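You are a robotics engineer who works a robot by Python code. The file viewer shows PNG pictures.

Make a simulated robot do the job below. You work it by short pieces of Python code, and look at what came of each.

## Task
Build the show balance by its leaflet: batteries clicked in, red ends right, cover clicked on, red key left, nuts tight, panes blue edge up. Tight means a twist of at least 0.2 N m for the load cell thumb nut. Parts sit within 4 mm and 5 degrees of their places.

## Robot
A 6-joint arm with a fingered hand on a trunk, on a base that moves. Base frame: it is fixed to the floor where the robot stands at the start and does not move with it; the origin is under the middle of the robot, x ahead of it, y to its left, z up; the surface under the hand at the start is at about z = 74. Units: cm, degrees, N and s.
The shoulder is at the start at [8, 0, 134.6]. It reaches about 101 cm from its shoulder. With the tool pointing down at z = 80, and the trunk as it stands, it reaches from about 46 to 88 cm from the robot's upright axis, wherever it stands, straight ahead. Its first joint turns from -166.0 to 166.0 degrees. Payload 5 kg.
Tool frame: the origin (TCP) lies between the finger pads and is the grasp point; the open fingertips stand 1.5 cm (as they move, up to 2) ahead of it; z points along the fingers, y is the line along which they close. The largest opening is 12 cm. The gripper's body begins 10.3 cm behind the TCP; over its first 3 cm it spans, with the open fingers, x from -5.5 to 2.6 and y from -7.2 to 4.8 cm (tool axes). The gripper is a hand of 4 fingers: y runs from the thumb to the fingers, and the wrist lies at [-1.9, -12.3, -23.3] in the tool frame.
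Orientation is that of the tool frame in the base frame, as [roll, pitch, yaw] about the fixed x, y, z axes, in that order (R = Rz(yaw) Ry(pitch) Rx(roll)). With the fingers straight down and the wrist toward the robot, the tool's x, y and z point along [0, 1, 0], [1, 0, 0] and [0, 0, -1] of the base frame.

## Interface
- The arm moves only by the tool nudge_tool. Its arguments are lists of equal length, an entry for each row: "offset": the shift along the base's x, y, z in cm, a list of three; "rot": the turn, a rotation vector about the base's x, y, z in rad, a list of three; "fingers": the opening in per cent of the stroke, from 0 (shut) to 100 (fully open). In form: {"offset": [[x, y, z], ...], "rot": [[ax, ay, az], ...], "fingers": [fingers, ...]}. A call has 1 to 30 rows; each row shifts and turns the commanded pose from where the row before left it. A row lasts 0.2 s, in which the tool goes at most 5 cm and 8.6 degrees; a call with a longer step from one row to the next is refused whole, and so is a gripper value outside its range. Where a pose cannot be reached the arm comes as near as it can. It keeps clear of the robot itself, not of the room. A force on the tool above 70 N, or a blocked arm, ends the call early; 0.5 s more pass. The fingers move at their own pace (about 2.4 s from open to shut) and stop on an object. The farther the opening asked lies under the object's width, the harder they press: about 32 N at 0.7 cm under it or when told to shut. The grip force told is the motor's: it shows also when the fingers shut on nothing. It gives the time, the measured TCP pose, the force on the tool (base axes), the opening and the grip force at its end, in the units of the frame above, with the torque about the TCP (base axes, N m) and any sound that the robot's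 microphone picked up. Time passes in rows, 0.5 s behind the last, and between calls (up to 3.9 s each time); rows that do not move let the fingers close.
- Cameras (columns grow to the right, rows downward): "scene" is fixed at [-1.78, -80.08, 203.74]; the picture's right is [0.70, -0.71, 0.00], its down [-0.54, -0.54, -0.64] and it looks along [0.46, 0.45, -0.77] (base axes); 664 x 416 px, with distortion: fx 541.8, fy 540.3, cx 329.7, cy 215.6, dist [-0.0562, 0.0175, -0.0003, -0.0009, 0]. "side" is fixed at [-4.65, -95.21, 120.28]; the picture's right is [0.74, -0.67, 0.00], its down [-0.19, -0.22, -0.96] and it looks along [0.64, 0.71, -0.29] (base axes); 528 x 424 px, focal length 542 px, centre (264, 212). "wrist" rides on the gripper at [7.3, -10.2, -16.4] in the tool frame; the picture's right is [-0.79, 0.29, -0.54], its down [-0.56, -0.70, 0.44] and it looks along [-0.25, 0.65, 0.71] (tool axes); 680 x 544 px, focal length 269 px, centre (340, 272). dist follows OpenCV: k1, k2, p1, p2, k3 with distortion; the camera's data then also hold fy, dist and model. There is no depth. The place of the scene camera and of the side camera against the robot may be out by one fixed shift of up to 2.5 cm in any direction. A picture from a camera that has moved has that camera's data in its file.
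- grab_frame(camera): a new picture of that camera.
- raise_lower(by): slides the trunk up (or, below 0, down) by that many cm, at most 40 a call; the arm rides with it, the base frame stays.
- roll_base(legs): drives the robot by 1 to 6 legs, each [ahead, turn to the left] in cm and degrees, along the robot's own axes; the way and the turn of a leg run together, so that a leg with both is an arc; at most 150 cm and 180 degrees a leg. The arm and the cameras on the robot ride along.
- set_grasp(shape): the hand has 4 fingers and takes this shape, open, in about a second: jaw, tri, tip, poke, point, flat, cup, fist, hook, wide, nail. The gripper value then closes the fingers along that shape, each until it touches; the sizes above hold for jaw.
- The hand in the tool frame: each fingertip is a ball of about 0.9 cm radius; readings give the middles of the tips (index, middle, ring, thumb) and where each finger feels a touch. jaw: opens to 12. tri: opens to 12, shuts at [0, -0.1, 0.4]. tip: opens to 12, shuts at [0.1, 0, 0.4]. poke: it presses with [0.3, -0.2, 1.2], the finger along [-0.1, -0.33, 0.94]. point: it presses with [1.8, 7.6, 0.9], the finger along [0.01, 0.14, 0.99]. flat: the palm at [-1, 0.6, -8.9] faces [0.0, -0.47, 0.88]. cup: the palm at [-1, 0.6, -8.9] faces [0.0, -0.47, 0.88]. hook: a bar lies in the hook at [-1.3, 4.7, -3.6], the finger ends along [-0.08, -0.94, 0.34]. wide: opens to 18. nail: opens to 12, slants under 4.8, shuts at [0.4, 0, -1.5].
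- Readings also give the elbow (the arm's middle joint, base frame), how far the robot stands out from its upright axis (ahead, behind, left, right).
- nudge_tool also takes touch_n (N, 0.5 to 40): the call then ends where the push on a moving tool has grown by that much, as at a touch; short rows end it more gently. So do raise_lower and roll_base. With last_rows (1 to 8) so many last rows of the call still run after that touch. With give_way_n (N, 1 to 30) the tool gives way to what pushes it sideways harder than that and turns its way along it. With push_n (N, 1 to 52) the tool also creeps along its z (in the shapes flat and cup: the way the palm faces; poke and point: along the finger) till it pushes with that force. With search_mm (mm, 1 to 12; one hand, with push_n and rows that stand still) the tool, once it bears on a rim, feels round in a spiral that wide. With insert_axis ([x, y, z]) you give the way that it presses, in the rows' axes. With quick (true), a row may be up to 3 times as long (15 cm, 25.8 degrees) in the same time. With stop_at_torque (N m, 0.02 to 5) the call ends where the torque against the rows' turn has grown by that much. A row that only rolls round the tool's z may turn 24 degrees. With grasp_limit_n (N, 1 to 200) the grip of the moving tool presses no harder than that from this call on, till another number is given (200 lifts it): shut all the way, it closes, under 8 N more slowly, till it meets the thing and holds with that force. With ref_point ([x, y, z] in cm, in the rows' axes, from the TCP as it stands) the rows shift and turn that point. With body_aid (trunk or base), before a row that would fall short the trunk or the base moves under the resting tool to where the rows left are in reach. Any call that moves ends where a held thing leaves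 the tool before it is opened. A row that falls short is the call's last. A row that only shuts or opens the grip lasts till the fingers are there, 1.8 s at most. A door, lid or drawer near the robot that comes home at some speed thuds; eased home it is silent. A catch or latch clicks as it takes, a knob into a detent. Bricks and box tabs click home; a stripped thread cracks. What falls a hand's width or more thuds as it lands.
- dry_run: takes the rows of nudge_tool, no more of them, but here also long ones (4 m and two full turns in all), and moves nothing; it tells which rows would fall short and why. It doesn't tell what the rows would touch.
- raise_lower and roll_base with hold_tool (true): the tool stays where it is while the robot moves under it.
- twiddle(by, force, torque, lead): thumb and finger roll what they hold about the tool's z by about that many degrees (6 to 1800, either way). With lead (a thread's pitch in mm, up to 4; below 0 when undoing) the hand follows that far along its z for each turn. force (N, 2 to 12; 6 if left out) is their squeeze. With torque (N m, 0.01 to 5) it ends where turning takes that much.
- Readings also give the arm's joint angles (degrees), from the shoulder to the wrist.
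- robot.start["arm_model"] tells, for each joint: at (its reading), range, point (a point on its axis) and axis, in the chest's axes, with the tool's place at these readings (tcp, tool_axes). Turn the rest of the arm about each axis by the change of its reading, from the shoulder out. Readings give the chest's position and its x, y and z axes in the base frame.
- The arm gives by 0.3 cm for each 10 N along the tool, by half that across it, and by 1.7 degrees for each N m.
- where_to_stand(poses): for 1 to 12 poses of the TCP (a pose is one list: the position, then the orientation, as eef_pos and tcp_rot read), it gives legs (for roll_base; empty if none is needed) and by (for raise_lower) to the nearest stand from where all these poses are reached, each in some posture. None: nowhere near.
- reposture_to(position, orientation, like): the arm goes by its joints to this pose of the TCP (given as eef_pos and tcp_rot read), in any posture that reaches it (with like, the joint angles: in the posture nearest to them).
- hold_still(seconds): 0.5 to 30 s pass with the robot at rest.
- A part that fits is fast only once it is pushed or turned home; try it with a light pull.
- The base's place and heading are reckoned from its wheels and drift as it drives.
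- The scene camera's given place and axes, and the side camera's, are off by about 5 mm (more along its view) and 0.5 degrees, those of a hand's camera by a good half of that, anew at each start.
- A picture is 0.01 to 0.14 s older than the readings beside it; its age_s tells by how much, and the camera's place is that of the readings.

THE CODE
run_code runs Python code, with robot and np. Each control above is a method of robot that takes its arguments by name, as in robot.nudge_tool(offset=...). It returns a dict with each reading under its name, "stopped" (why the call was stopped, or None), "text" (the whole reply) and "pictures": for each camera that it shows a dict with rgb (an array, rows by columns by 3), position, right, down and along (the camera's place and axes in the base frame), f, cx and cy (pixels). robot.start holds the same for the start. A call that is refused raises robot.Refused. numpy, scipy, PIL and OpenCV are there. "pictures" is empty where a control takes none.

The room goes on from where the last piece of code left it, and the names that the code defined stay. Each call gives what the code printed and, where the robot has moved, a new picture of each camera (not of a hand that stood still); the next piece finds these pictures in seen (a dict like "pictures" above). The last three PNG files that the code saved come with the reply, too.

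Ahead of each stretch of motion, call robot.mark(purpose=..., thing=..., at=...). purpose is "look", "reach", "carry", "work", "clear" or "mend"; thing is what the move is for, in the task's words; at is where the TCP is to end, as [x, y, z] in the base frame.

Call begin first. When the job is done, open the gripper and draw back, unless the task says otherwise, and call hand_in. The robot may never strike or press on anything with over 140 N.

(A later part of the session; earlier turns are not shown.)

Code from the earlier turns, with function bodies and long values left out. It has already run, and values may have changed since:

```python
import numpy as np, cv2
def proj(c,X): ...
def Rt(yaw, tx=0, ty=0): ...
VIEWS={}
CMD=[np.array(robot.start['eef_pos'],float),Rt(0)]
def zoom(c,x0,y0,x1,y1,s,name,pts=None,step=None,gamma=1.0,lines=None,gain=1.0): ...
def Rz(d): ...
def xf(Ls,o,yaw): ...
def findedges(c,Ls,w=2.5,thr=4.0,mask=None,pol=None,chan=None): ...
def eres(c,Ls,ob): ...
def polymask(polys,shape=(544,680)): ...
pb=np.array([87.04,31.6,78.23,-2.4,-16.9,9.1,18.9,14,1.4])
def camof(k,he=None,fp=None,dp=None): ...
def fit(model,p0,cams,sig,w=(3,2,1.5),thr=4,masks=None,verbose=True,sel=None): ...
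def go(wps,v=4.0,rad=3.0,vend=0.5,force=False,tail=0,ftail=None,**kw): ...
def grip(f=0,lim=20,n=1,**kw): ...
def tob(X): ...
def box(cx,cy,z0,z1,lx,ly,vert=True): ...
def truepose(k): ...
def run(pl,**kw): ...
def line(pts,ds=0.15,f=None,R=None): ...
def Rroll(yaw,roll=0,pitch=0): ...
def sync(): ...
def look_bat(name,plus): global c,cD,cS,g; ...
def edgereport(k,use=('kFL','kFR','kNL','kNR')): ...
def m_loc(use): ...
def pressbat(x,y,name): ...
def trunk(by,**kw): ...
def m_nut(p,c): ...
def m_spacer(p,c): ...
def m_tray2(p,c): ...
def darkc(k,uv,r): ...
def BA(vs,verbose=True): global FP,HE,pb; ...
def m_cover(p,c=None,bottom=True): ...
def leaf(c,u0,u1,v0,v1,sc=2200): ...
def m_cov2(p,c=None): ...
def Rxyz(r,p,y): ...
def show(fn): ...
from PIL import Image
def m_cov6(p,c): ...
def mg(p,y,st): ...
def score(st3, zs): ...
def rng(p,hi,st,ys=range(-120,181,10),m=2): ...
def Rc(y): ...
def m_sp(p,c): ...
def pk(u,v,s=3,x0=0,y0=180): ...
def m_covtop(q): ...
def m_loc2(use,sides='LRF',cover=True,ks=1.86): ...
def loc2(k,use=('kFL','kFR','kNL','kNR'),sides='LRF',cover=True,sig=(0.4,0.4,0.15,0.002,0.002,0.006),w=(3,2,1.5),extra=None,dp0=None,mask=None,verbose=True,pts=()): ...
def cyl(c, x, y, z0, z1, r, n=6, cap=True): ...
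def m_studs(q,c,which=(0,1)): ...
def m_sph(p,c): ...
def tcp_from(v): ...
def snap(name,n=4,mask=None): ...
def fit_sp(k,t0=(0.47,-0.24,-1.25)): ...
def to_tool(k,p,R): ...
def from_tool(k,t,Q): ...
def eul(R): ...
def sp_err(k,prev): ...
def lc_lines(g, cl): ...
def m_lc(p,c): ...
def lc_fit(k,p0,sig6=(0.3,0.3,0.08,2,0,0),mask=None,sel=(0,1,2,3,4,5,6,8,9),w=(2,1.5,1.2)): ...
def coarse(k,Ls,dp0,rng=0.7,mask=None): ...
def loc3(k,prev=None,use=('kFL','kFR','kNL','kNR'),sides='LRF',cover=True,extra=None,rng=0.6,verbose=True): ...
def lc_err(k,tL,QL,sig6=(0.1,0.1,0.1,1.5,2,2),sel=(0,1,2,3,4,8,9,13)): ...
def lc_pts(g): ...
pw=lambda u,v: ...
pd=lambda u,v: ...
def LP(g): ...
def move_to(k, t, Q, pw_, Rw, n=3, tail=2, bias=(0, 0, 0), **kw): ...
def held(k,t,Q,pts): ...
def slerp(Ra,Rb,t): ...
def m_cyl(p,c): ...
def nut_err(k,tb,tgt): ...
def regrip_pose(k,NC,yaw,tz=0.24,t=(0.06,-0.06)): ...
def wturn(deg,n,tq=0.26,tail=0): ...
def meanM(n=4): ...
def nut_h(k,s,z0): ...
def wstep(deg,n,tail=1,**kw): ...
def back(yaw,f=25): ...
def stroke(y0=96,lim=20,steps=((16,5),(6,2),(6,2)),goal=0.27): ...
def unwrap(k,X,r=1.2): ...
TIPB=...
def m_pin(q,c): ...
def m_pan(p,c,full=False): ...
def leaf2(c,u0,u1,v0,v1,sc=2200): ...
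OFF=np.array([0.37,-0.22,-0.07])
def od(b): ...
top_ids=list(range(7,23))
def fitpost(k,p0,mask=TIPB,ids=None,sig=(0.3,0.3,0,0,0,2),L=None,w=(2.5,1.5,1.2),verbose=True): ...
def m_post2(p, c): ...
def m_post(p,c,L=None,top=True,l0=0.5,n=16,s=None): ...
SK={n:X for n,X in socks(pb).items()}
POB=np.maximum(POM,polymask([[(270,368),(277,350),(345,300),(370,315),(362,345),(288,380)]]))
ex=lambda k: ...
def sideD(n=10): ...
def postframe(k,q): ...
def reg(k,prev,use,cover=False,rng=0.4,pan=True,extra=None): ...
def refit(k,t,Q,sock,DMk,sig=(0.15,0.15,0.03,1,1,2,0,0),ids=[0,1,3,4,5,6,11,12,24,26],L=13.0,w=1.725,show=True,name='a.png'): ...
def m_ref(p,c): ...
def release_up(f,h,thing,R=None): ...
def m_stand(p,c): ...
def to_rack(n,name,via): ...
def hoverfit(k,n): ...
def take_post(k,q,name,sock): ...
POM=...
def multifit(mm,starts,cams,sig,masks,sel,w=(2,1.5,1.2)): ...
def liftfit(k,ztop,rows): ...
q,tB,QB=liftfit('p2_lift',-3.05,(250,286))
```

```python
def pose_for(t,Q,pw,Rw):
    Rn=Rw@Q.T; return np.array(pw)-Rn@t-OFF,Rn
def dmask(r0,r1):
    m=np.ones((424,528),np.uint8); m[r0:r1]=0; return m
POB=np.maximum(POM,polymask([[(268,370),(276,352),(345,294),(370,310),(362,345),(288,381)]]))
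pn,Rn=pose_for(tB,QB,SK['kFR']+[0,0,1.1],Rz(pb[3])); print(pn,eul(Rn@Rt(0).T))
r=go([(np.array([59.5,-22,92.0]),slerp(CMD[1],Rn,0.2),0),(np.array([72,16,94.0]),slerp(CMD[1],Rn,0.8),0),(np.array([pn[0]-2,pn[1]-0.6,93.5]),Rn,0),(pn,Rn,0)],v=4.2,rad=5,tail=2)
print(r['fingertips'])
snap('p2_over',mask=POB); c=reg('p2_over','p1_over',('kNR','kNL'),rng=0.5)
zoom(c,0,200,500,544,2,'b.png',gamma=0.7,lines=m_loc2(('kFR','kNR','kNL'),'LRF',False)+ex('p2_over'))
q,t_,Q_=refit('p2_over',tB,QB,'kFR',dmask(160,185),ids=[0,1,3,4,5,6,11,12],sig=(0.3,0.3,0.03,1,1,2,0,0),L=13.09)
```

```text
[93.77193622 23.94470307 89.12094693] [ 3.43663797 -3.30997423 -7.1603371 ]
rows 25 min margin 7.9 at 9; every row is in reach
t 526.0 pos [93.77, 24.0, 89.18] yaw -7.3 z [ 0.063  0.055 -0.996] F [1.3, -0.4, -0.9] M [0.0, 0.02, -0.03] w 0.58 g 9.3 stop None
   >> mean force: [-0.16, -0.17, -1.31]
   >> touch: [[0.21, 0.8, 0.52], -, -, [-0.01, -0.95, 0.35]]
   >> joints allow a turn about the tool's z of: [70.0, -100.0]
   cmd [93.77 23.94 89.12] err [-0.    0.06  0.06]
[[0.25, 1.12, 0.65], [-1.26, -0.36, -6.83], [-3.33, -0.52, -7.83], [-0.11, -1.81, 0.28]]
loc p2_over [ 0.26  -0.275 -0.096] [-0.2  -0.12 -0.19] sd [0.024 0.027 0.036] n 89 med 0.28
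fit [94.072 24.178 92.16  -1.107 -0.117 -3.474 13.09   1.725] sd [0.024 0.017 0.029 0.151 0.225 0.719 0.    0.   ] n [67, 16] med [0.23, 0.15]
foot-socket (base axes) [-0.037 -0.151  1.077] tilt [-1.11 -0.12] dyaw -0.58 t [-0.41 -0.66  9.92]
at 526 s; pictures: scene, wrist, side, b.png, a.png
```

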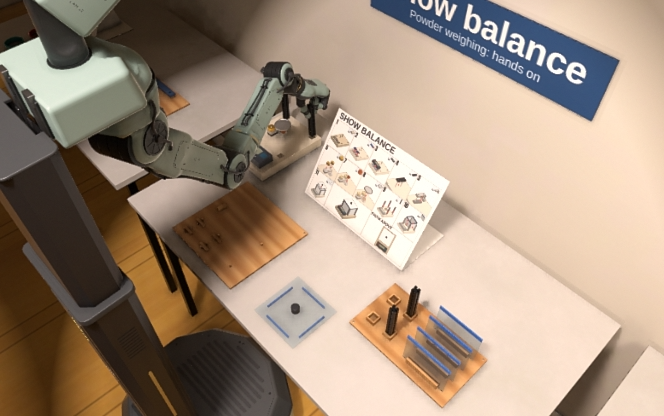

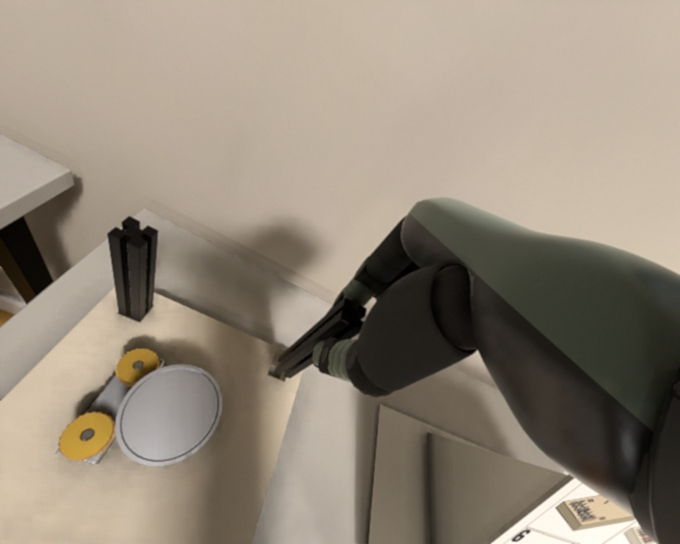

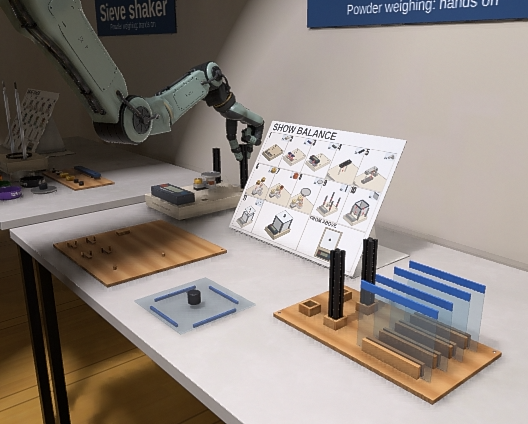

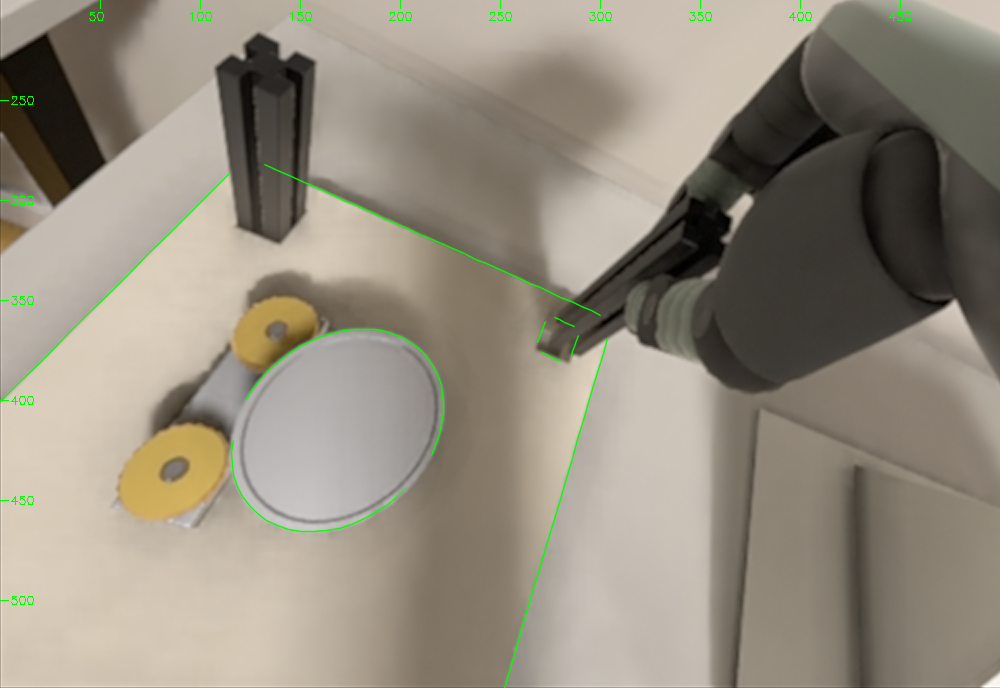

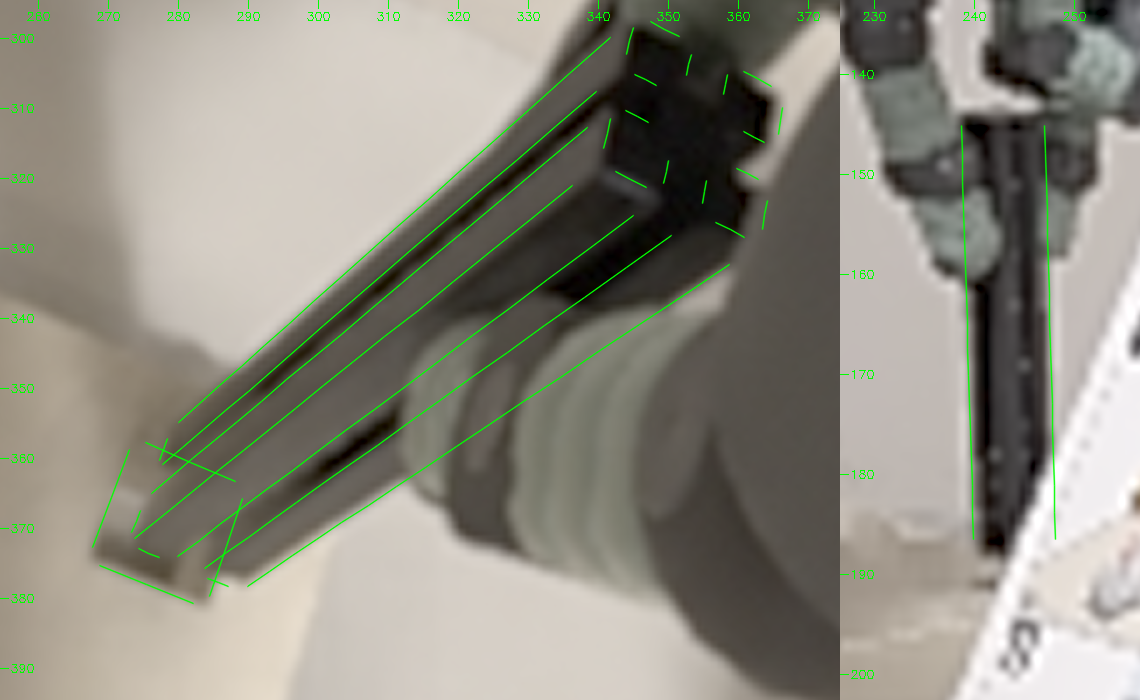

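```python
tB,QB=t_,Q_
r=move_to('p2_over',tB,QB,SK['kFR']+[0,0,0.35],Rz(pb[3]),n=3,tail=1)
snap('p2_near',mask=POB); c=reg('p2_near','p2_over',(),rng=0.3)
q,t_,Q_=refit('p2_near',tB,QB,'kFR',dmask(163,180),ids=[0,1,3,4,5,6,11,12],sig=(0.3,0.3,0.03,1,1,2,0,0),L=13.09)
```

```text
move [ 0.057 -0.043 -0.733] [1.11 0.06 0.59]
t 526.9 pos [93.88, 23.82, 88.34] yaw -6.8 z [ 0.064  0.068 -0.996] F [-0.2, -0.4, -1.6] M [0.0, 0.0, -0.03] w 0.58 g 8.7 stop None
   >> touch: [[0.2, 0.89, 0.49], -, -, [0.02, -0.93, 0.34]]
   >> joints allow a turn about the tool's z of: [70.0, -100.0]
   cmd [93.83 23.9  88.39] err [ 0.05 -0.08 -0.05]
loc p2_near [ 0.316 -0.233 -0.084] [-0.15 -0.16 -0.23] sd [0.021 0.022 0.032] n 92 med 0.32
fit [ 9.4059e+01  2.4052e+01  9.1361e+01 -2.8400e-01 -6.0000e-02 -3.1260e+00
  1.3090e+01  1.7250e+00] sd [0.025 0.017 0.03  0.171 0.259 0.752 0.    0.   ] n [69, 12] med [0.27, 0.16]
foot-socket (base axes) [-0.054 -0.09   0.277] tilt [-0.28 -0.06] dyaw -0.24 t [-0.39 -0.68  9.92]
at 527 s; pictures: scene, wrist, side, a.png
```

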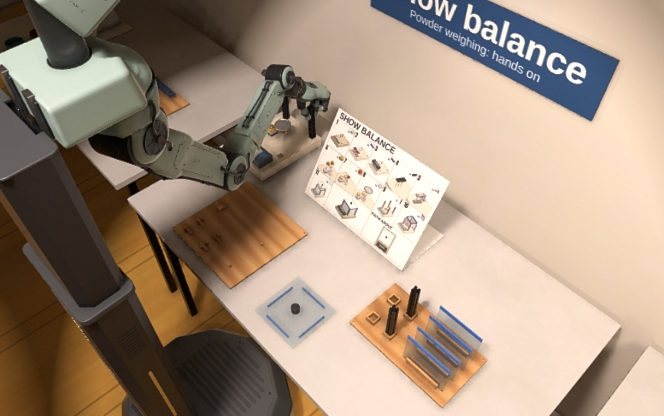

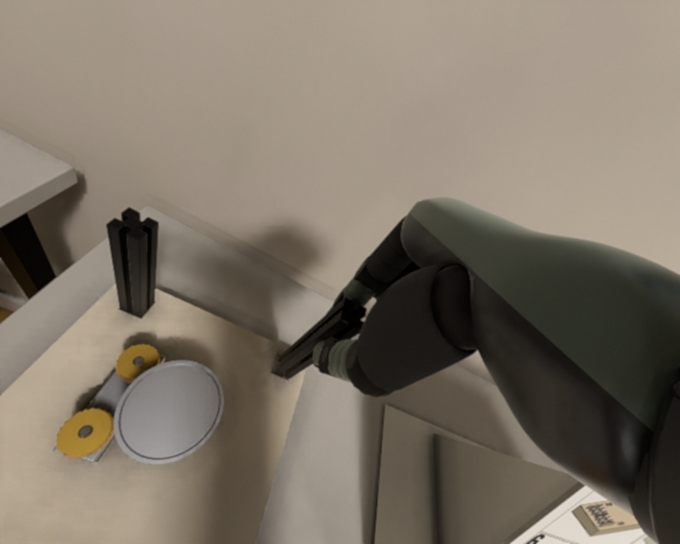

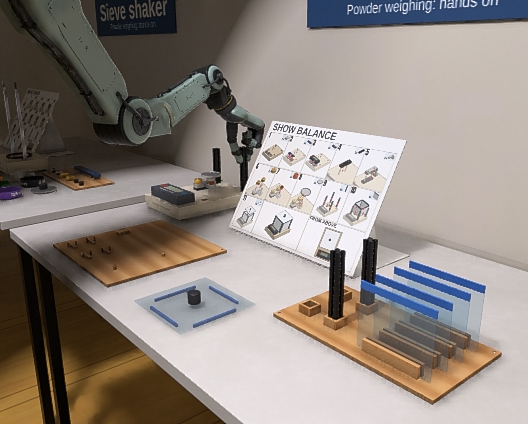

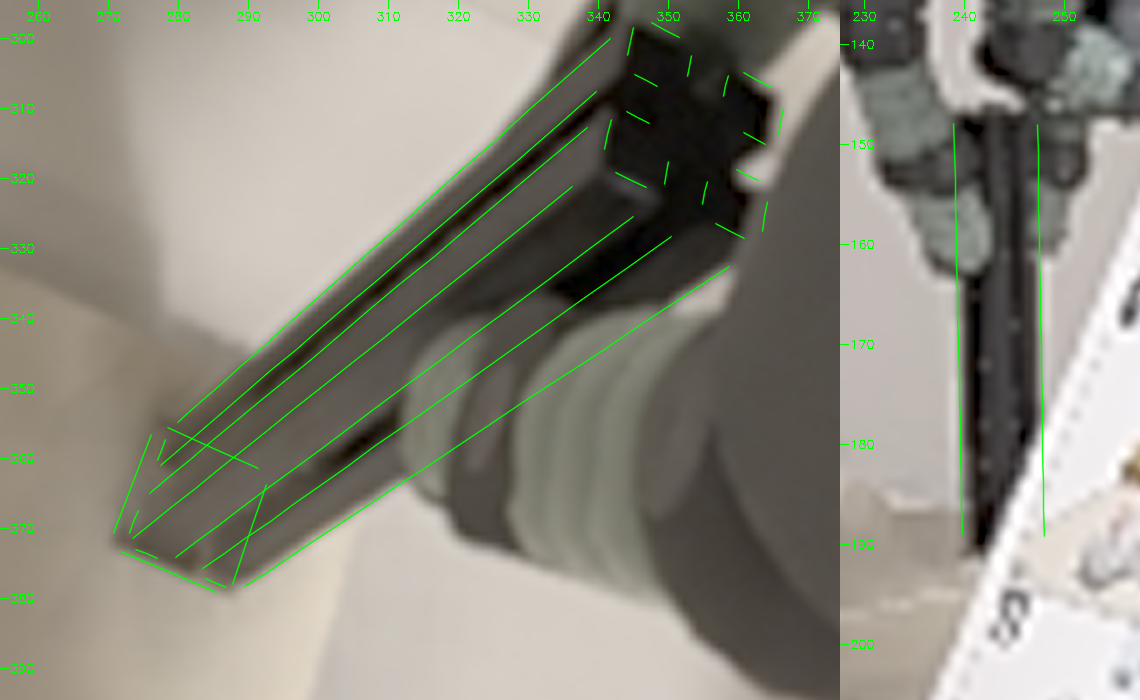

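```python
tB,QB=t_,Q_
def insert(k,prev,sock,use,rows,depth=2.45,cover=False):
    pB,RB=from_tool(prev,tB,QB); e=SK[sock]-pB; h=-e[2]; e[2]=-0.04
    r=run(line([e,[0,0,-(h+depth)]],ds=0.13),touch_n=2.5); print(r['fingertips'])
    snap(k,mask=POB); reg(k,prev,use,cover=cover,rng=0.3)
    pB,RB=from_tool(k,tB,QB); print('foot by hand',tob(pB).round(2))
    return refit(k,tB,QB,sock,dmask(*rows),ids=[0,1,3,4,5,6,11,12],sig=(0.3,0.3,0.2,1,1,2,0,0),L=13.09)
q,t_,Q_=insert('p2_in','p2_near','kFR',(),(170,180))
```

```text
t 528.3 pos [93.97, 23.97, 88.07] yaw -6.8 z [ 0.064  0.068 -0.996] F [-0.6, -0.5, 1.0] M [0.01, 0.02, 0.02] w 0.59 g 9.4 stop stopped in row 5: the force on the tool changed by as much as was asked; the commanded pose now lies on the row's line, as far along as the tool got
   >> touch: [[0.22, 0.81, 0.48], -, -, [0.05, -1.01, 0.38]]
   >> joints allow a turn about the tool's z of: [70.0, -100.0]
   >> stopped in row 5: the force on the tool changed by as much as was asked; the commanded pose now lies on the row's line, as far along as the tool got
[[0.25, 1.12, 0.65], [-1.26, -0.36, -6.83], [-3.33, -0.52, -7.83], [-0.05, -1.83, 0.47]]
loc p2_in [ 0.33  -0.251 -0.103] [-0.14 -0.22 -0.15] sd [0.022 0.021 0.033] n 95 med 0.30
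foot by hand [ 7.07 -7.01  0.1 ]
fit [ 9.4196e+01  2.4163e+01  9.1233e+01 -3.1100e-01  9.2000e-02 -4.4320e+00
  1.3090e+01  1.7250e+00] sd [0.074 0.049 0.117 0.304 0.533 0.715 0.    0.   ] n [68, 8] med [0.25, 0.16]
foot-socket (base axes) [0.041 0.022 0.149] tilt [-0.31  0.09] dyaw -1.54 t [-0.35 -0.71  9.87]
at 528 s; pictures: scene, wrist, side, a.png
```

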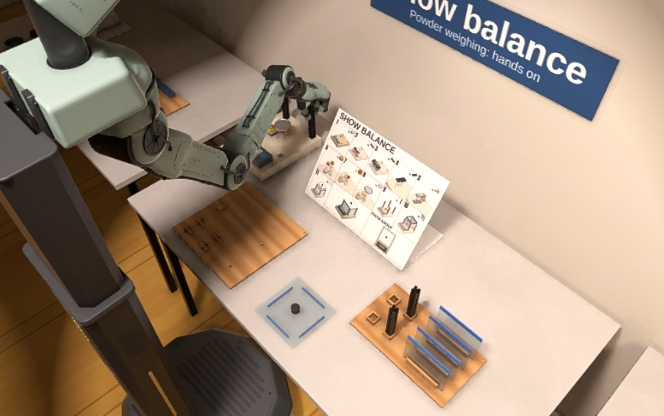

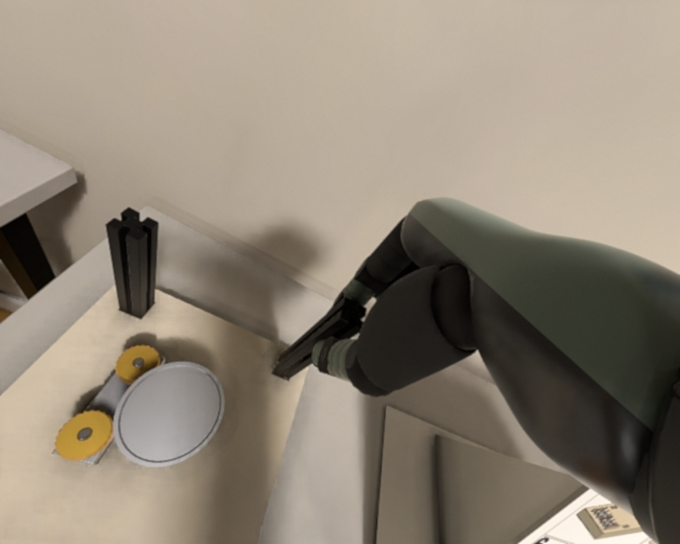

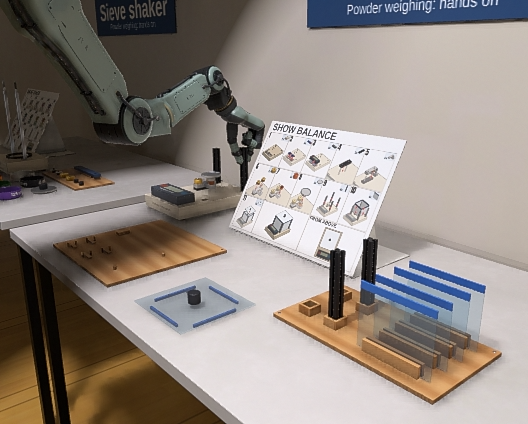

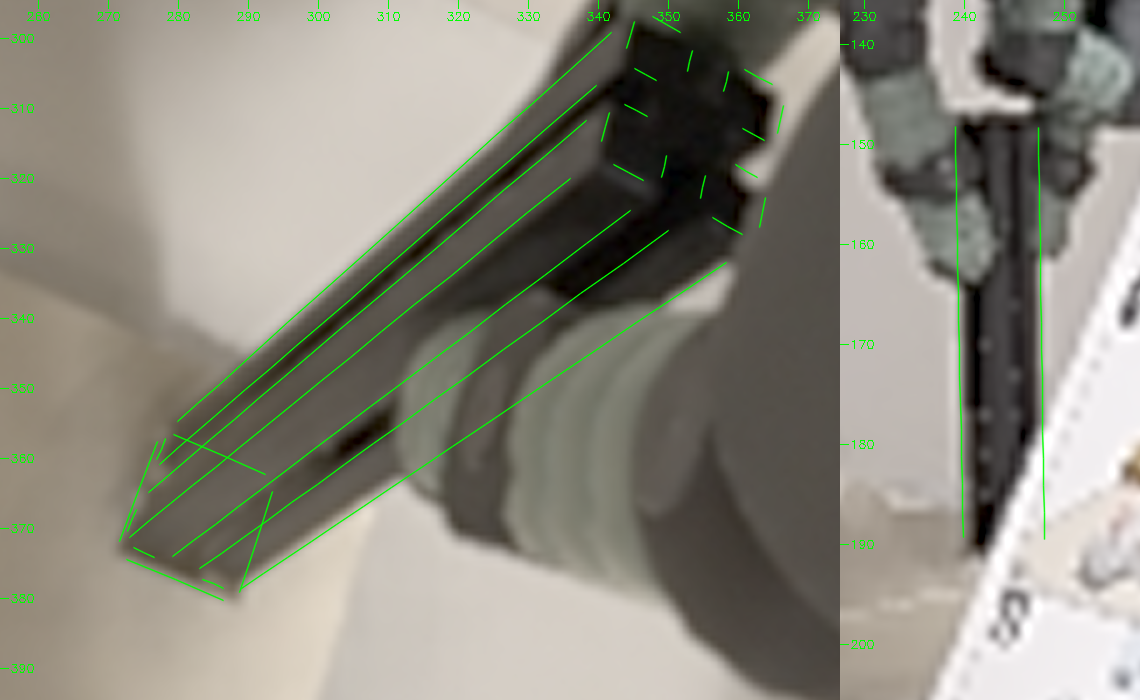

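```python
snap('tmp',n=12); VIEWS['p2_in']['f32']=VIEWS['tmp']['f32']
ims=[]
for k in ('p2_over','p2_near','p2_in','p1_near','p1_in','p1_in2'):
    c=camof(k); s='kFR' if k.startswith('p2') else 'kFL'; u=proj(c,SK[s])[0]
    ims.append(zoom(c,u[0]-18,u[1]-18,u[0]+18,u[1]+18,13,None,gamma=0.8,gain=1.7,pts=proj(c,xf([box(0,0,0,0,1.86,1.86)[0][:4]],SK[s],pb[3])[0]))[:455,:455])
Image.fromarray(np.vstack([np.hstack(ims[:3]),np.hstack(ims[3:])])).save('a.png')
```

```text
at 528 s; pictures: a.png
```

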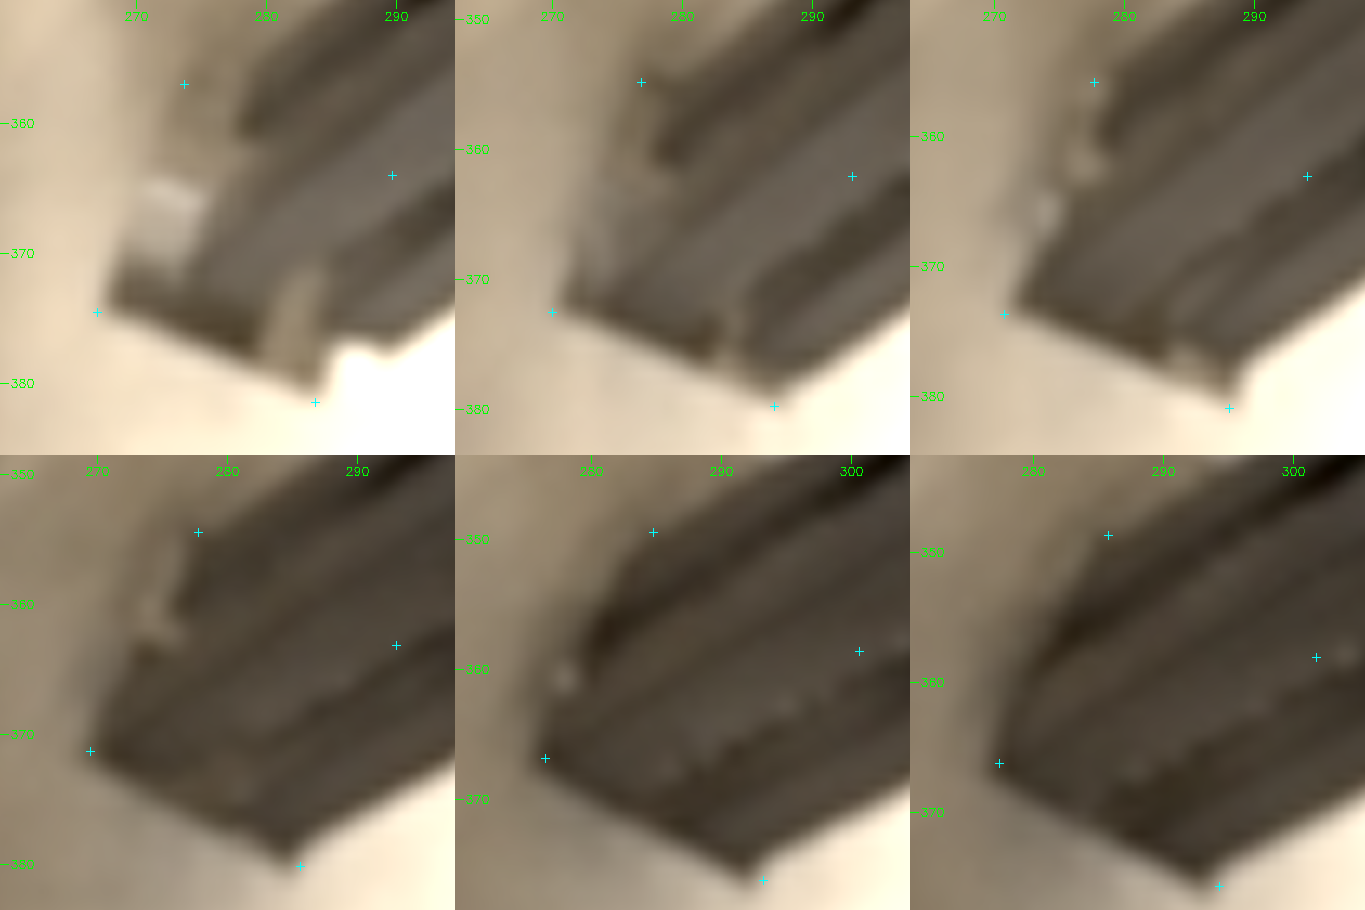

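```python
r=run(line([[0,0,0.12],[-0.13,0.0,0.0]],ds=0.13)+[(CMD[0]+[-0.13,0,0.12-0.13*(i+1)],CMD[1],0) for i in range(20)],touch_n=3.5); print(r['fingertips'])
k='p2_in2'; snap(k,mask=POB); reg(k,'p2_in',(),rng=0.3)
pB,RB=from_tool(k,tB,QB); print('foot by hand',tob(pB).round(2))
q,t_,Q_=refit(k,tB,QB,'kFR',dmask(170,180),ids=[0,1,3,4,5,6,11,12],sig=(0.3,0.3,0.2,1,1,2,0,0),L=13.09)
```

```text
t 533.5 pos [93.87, 24.03, 85.99] yaw -6.8 z [ 0.064  0.068 -0.996] F [0.1, 0.2, 1.0] M [-0.01, 0.02, 0.01] w 0.6 g 9.1 stop stopped in row 22: the force on the tool changed by as much as was asked; the commanded pose now lies on the row's line, as far along as the tool got
   >> touch: [[0.18, 0.84, 0.54], -, -, [0.1, -1.0, 0.4]]
   >> joints allow a turn about the tool's z of: [60.0, -90.0]
   >> stopped in row 22: the force on the tool changed by as much as was asked; the commanded pose now lies on the row's line, as far along as the tool got
[[0.25, 1.21, 0.53], [-1.26, -0.36, -6.83], [-3.33, -0.52, -7.83], [-0.02, -1.66, 0.42]]
loc p2_in2 [ 0.317 -0.364 -0.053] [-0.17 -0.24 -0.19] sd [0.019 0.019 0.032] n 94 med 0.34
foot by hand [ 6.98 -6.93 -2.08]
fit [94.187 24.249 88.98  -0.628  0.626 -4.82  13.09   1.725] sd [0.072 0.048 0.115 0.374 0.682 0.724 0.    0.   ] n [59, 6] med [0.22, 0.09]
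foot-socket (base axes) [-0.098  0.039 -2.103] tilt [-0.63  0.63] dyaw -1.93 t [-0.42 -0.76  9.94]
at 533 s; pictures: scene, wrist, side, a.png
```

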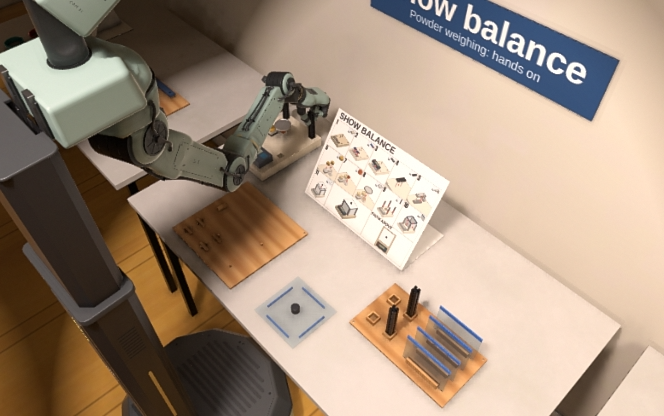

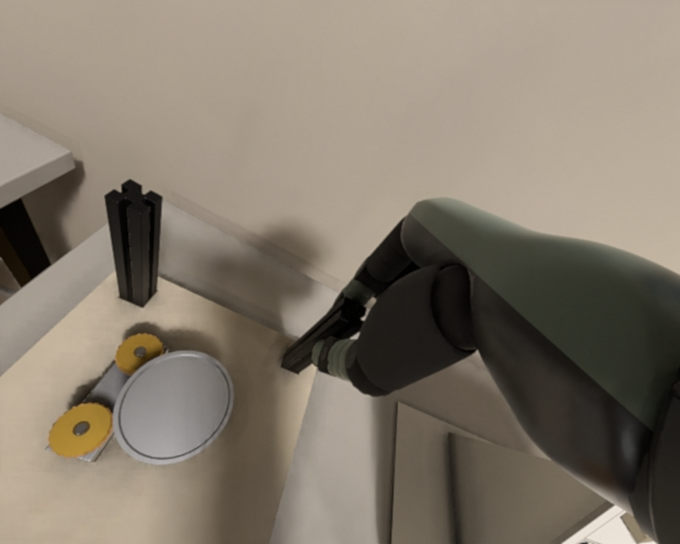

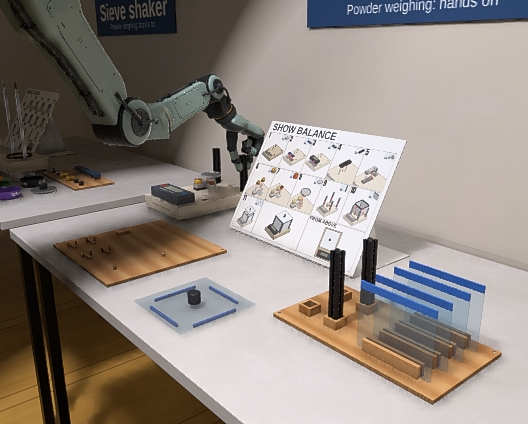

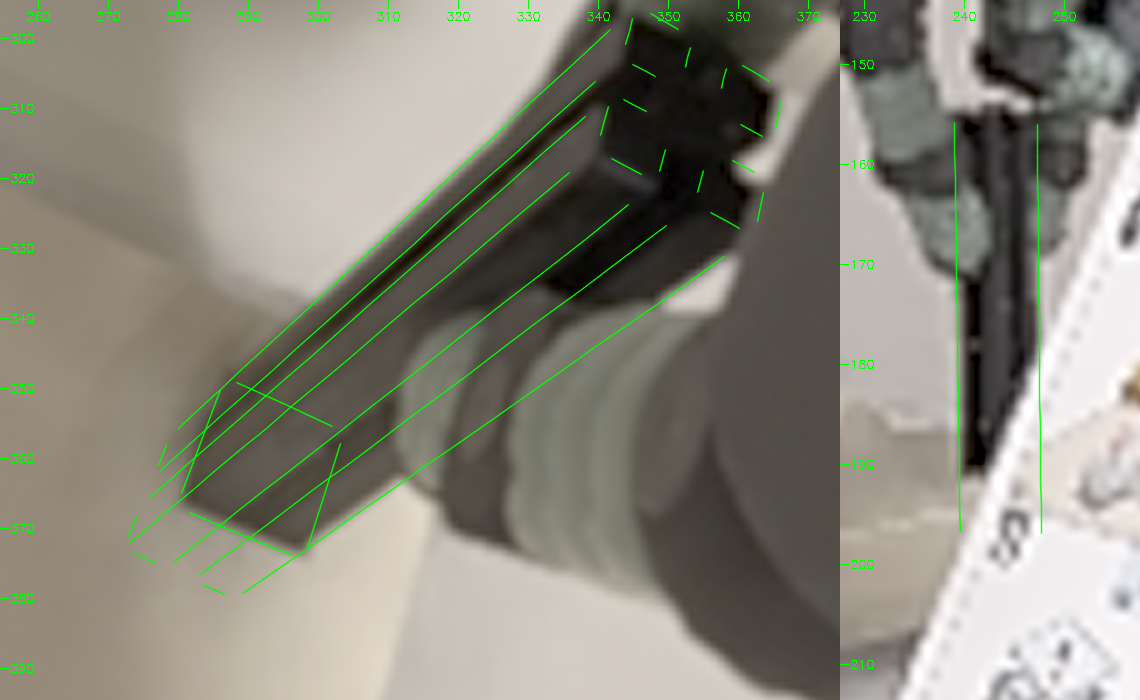

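```python
r=release_up(30,6.4,'second post',Rt(-3.5))
snap('p2_done',mask=TIPB)
to_rack('FR','third post',[(np.array([74,17,94.0]),Rt(-2),34)])
q=hoverfit('p3_hover','FR')
reg('p2_done','p2_over',('kNR',),rng=0.5)
c=camof('p2_done'); cD=sideD(16)
qq=fit(m_stand,np.r_[SK['kFR']+[0,0,11],0,0,pb[3],1.725,0.42,0.5],[c,cD],[0.3,0.3,0.3,1,1,2,0,0.1,0.1],w=(2.5,1.5,1.2),masks=[TIPB,dmask(140,178)],sel=[[0,1]+top_ids,[0,1]])
print(tob(qq[:3]),tob(qq[:3]+Rxyz(*qq[3:6])@[0,0,-11]))
```

```text
t 536.5 pos [93.73, 24.26, 92.26] yaw -3.7 z [ 0.002  0.002 -1.   ] F [-0.3, 0.4, -0.3] M [0.01, -0.03, 0.01] w 3.89 g 0.2 stop None
   >> joints allow a turn about the tool's z of: [60.0, -90.0]
   cmd [93.76 23.99 92.39] err [-0.03  0.27 -0.13]
rows 23 min margin 14.5 at 14; every row is in reach
t 541.3 pos [64.93, -43.84, 90.65] yaw -1.8 z [-0.    -0.002 -1.   ] F [0.1, -0.2, 0.2] M [-0.03, 0.0, 0.03] w 3.85 g 0.0 stop None
   >> mean force: [0.31, -0.27, 0.05]
   >> joints allow a turn about the tool's z of: [130.0, -50.0]
   cmd [ 64.9  -43.75  90.8 ] err [ 0.03 -0.09 -0.15]
fit [ 64.848 -43.738  87.9     0.      0.     -1.879] sd [0.01  0.009 0.    0.    0.    0.754] n [57] med [0.16]
TCP [ 64.8605978  -43.67879022  90.68376714]
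loc p2_done [ 0.295 -0.267 -0.017] [-0.07 -0.17 -0.27] sd [0.024 0.036 0.029] n 108 med 0.25
fit [94.223 24.012 88.847  0.561  0.742 -3.144  1.725  0.417  0.501] sd [0.042 0.034 0.082 0.378 0.509 0.837 0.    0.031 0.1  ] n [62, 18] med [0.29, 0.31]
[ 7.09794567 -7.05612175 10.85224901] [ 6.95600809 -6.94782692 -0.14630207]
at 541 s; pictures: scene, wrist, side, a.png
```

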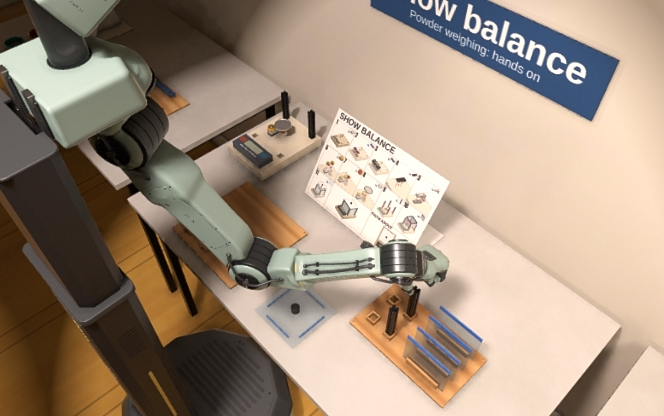

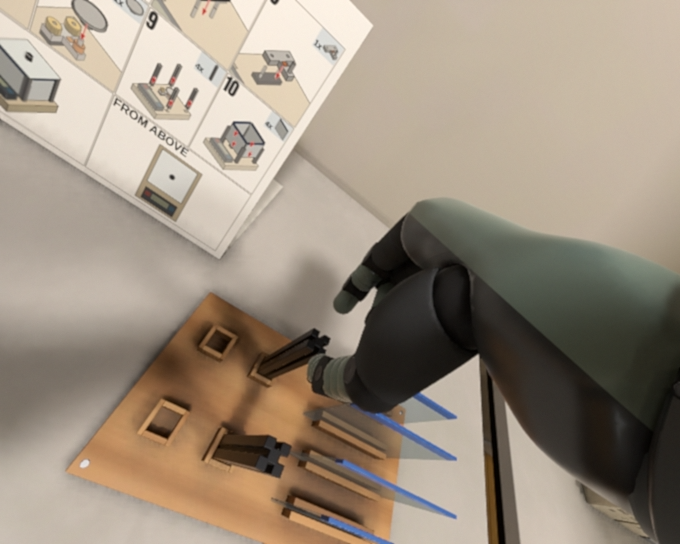

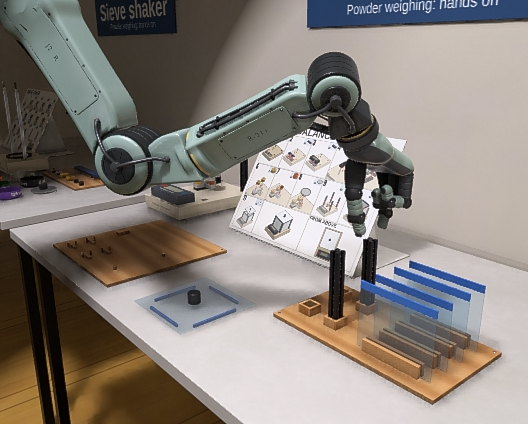

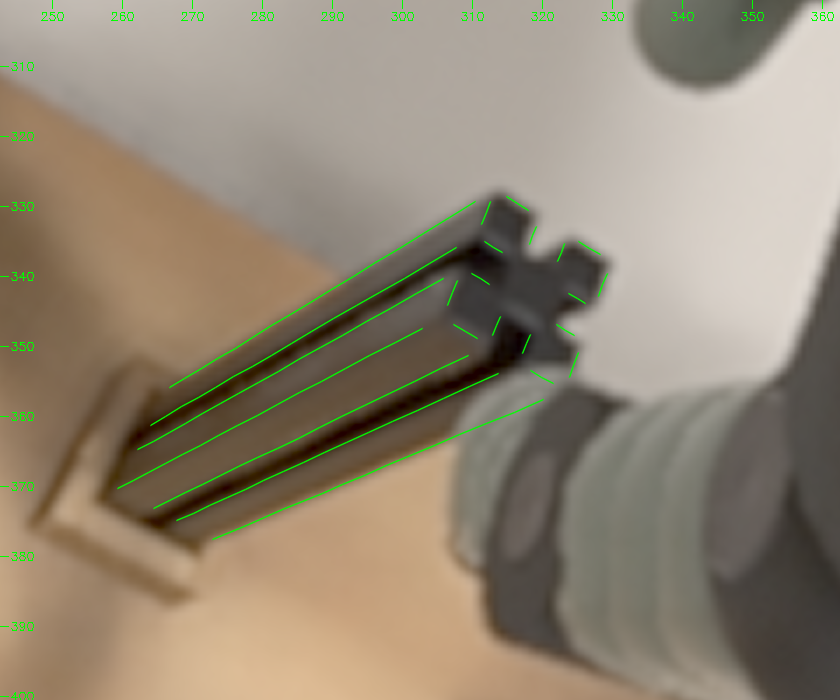

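```python
t=take_post('p3',q,'third post into the near left socket','kNL')
q,tB,QB=liftfit('p3_lift',t[2],(243,272))
```

```text
[ 0.18 -0.19 -5.58]
t 544.2 pos [65.19, -43.99, 85.09] yaw -1.8 z [-0.    -0.002 -1.   ] F [0.1, -1.0, 0.6] M [0.01, 0.02, 0.01] w 3.05 g 0.0 stop None
   >> joints allow a turn about the tool's z of: [150.0, -80.0]
   cmd [ 65.08 -43.94  85.22] err [ 0.11 -0.05 -0.13]
fit [ 64.872 -43.667  87.9     0.      0.     -0.627] sd [0.019 0.015 0.    0.    0.    0.69 ] n [65] med [0.29]
post in tool [ 0.17 -0.21 -2.77]
t 546.0 pos [65.18, -43.99, 85.06] yaw -1.9 z [-0.    -0.002 -1.   ] F [-0.1, -0.3, 0.0] M [0.01, 0.01, 0.0] w 1.24 g 8.6 stop None
   >> mean force: [-0.04, -0.08, 0.21]
   >> touch: [[0.29, 0.6, 0.22], -, -, [0.13, -0.86, 0.31]]
   >> joints allow a turn about the tool's z of: [150.0, -80.0]
[[0.34, 1.09, 0.34], [-1.08, -0.42, -6.66], [-3.27, -0.76, -7.32], [-0.01, -1.55, 0.28]]
t 548.2 pos [65.16, -43.87, 89.54] yaw -1.8 z [ 0.002 -0.004 -1.   ] F [-0.1, -1.0, -1.1] M [-0.03, 0.0, -0.01] w 1.16 g 9.3 stop None
   >> touch: [[0.15, 0.68, 0.41], -, -, [0.14, -1.06, 0.3]]
   >> joints allow a turn about the tool's z of: [140.0, -60.0]
   cmd [ 65.08 -43.94  89.72] err [ 0.08  0.07 -0.18]
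[[0.18, 1.2, 0.48], [-1.11, -0.35, -6.95], [-3.28, -0.55, -7.8], [-0.01, -1.55, 0.28]]
best score 72.0
fit [ 65.148 -43.486  92.405  -2.302   1.637   2.012  13.087   1.725  -0.149] sd [0.027 0.018 0.031 0.099 0.142 0.627 0.049 0.    0.032] n [86, 12] med [0.16, 0.16]
foot in tool [-0.08 -0.39 10.28] top [ 0.45 -0.01 -2.79]
at 548 s; pictures: scene, wrist, side, b.png, a.png
```

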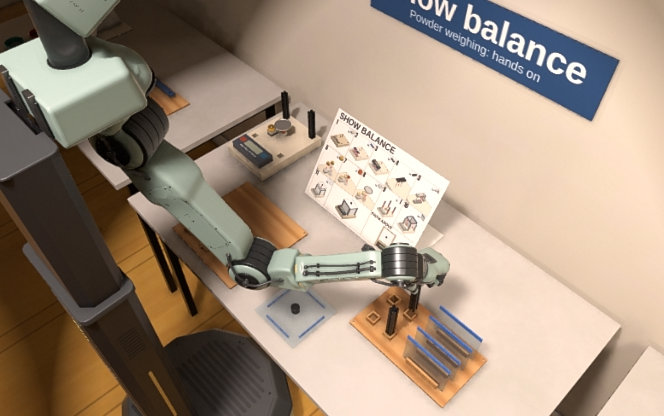

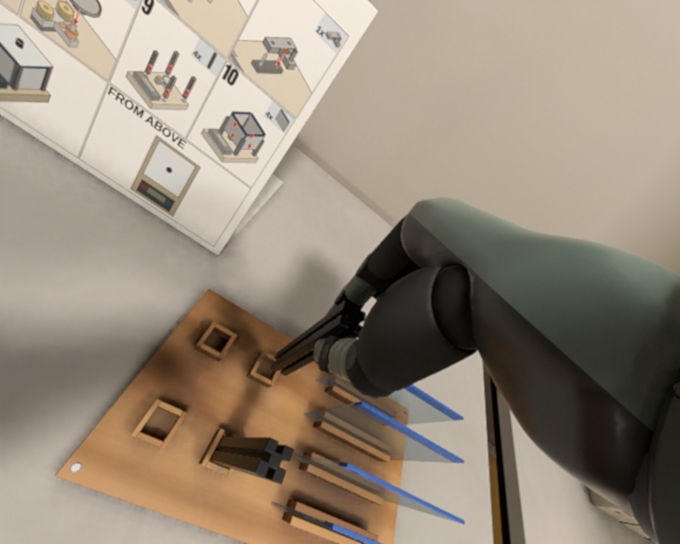

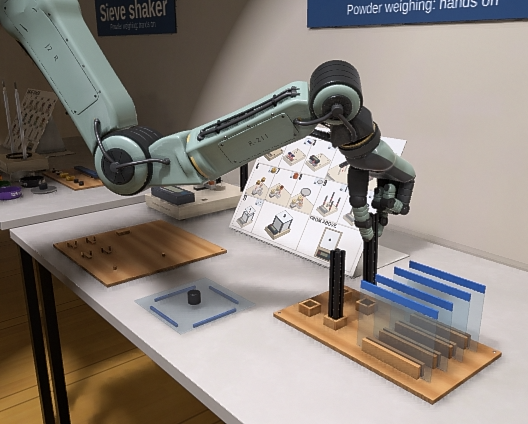

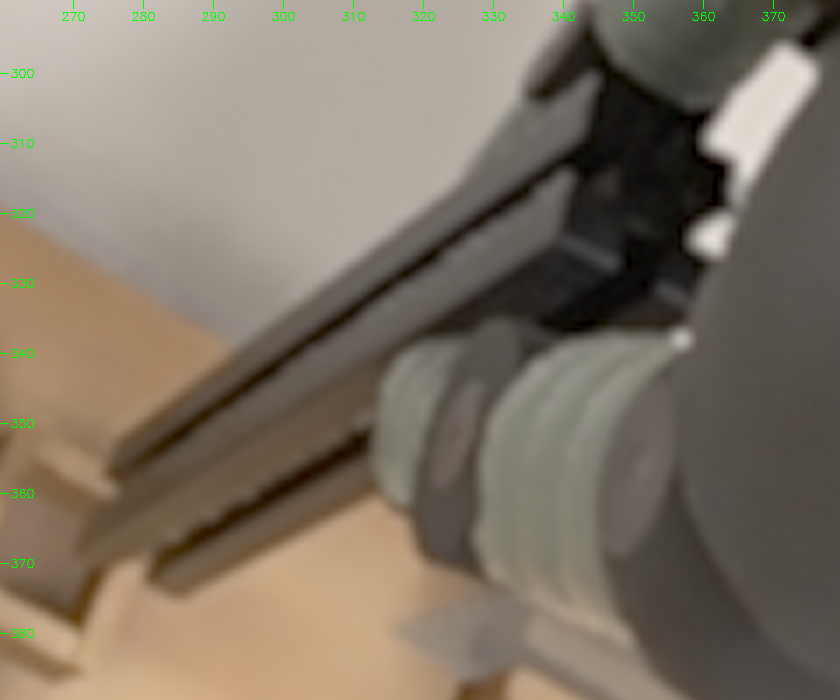

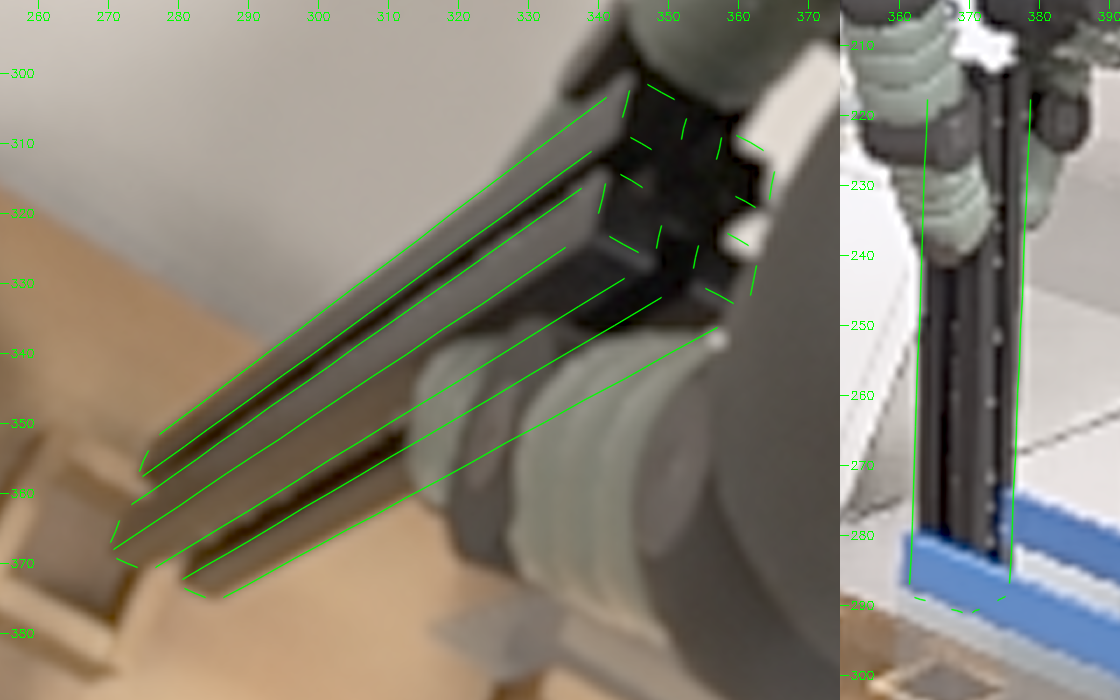

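```python
pn,Rn=pose_for(tB,QB,SK['kNL']+[0,0,1.0],Rz(pb[3])); print(pn,eul(Rn@Rt(0).T))
r=go([(np.array([65.5,-26,92.0]),slerp(CMD[1],Rn,0.2),0),(np.array([70,14,94.0]),slerp(CMD[1],Rn,0.8),0),(np.array([pn[0]-0.3,pn[1]-1.5,94.0]),Rn,0),(pn,Rn,0)],v=4.2,rad=5,tail=2)
print(r['fingertips'])
POB=np.maximum(POM,polymask([[(267,369),(274,350),(345,294),(370,310),(362,345),(288,380)]]))
snap('p3_over',mask=POB); c=reg('p3_over','pan_done',('kNR',),cover=True,rng=0.5)
zoom(c,100,200,600,544,2,'b.png',gamma=0.7,lines=m_loc2(('kNR','kNL'),'LRF',True)+ex('p3_over'))
q,t_,Q_=refit('p3_over',tB,QB,'kNL',dmask(158,178),ids=[0,1,3,4,5,6,11,12],sig=(0.3,0.3,0.03,1,1,2,0,0),L=13.09)
```

```text
[80.5338656  38.63783644 89.35098079] [ 2.28068312 -1.6704049  -6.77196131]
rows 27 min margin 11.1 at 11; every row is in reach
t 553.8 pos [80.52, 38.72, 89.2] yaw -6.9 z [ 0.036  0.036 -0.999] F [0.4, 0.1, -1.4] M [0.01, 0.0, -0.01] w 0.97 g 8.9 stop None
   >> mean force: [0.03, -0.57, -0.84]
   >> touch: [[0.17, 0.67, 0.44], -, -, [0.14, -0.97, 0.27]]
   >> joints allow a turn about the tool's z of: [70.0, -140.0]
   cmd [80.53 38.64 89.35] err [-0.01  0.08 -0.15]
[[0.32, 1.2, 0.5], [-1.11, -0.35, -6.95], [-3.46, -0.41, -7.76], [-0.01, -1.55, 0.28]]
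loc p3_over [ 0.381 -0.201 -0.116] [-0.19 -0.16 -0.38] sd [0.016 0.015 0.031] n 186 med 0.16
fit [ 8.0808e+01  3.8933e+01  9.2000e+01 -3.6400e-01  8.0000e-03 -7.9970e+00
  1.3090e+01  1.7250e+00] sd [0.044 0.025 0.029 0.182 0.366 1.138 0.    0.   ] n [37, 15] med [0.41, 0.17]
foot-socket (base axes) [-0.062  0.088  0.915] tilt [-0.36  0.01] dyaw -5.11 t [-0.04 -0.51 10.28]
at 554 s; pictures: scene, wrist, side, b.png, a.png
```

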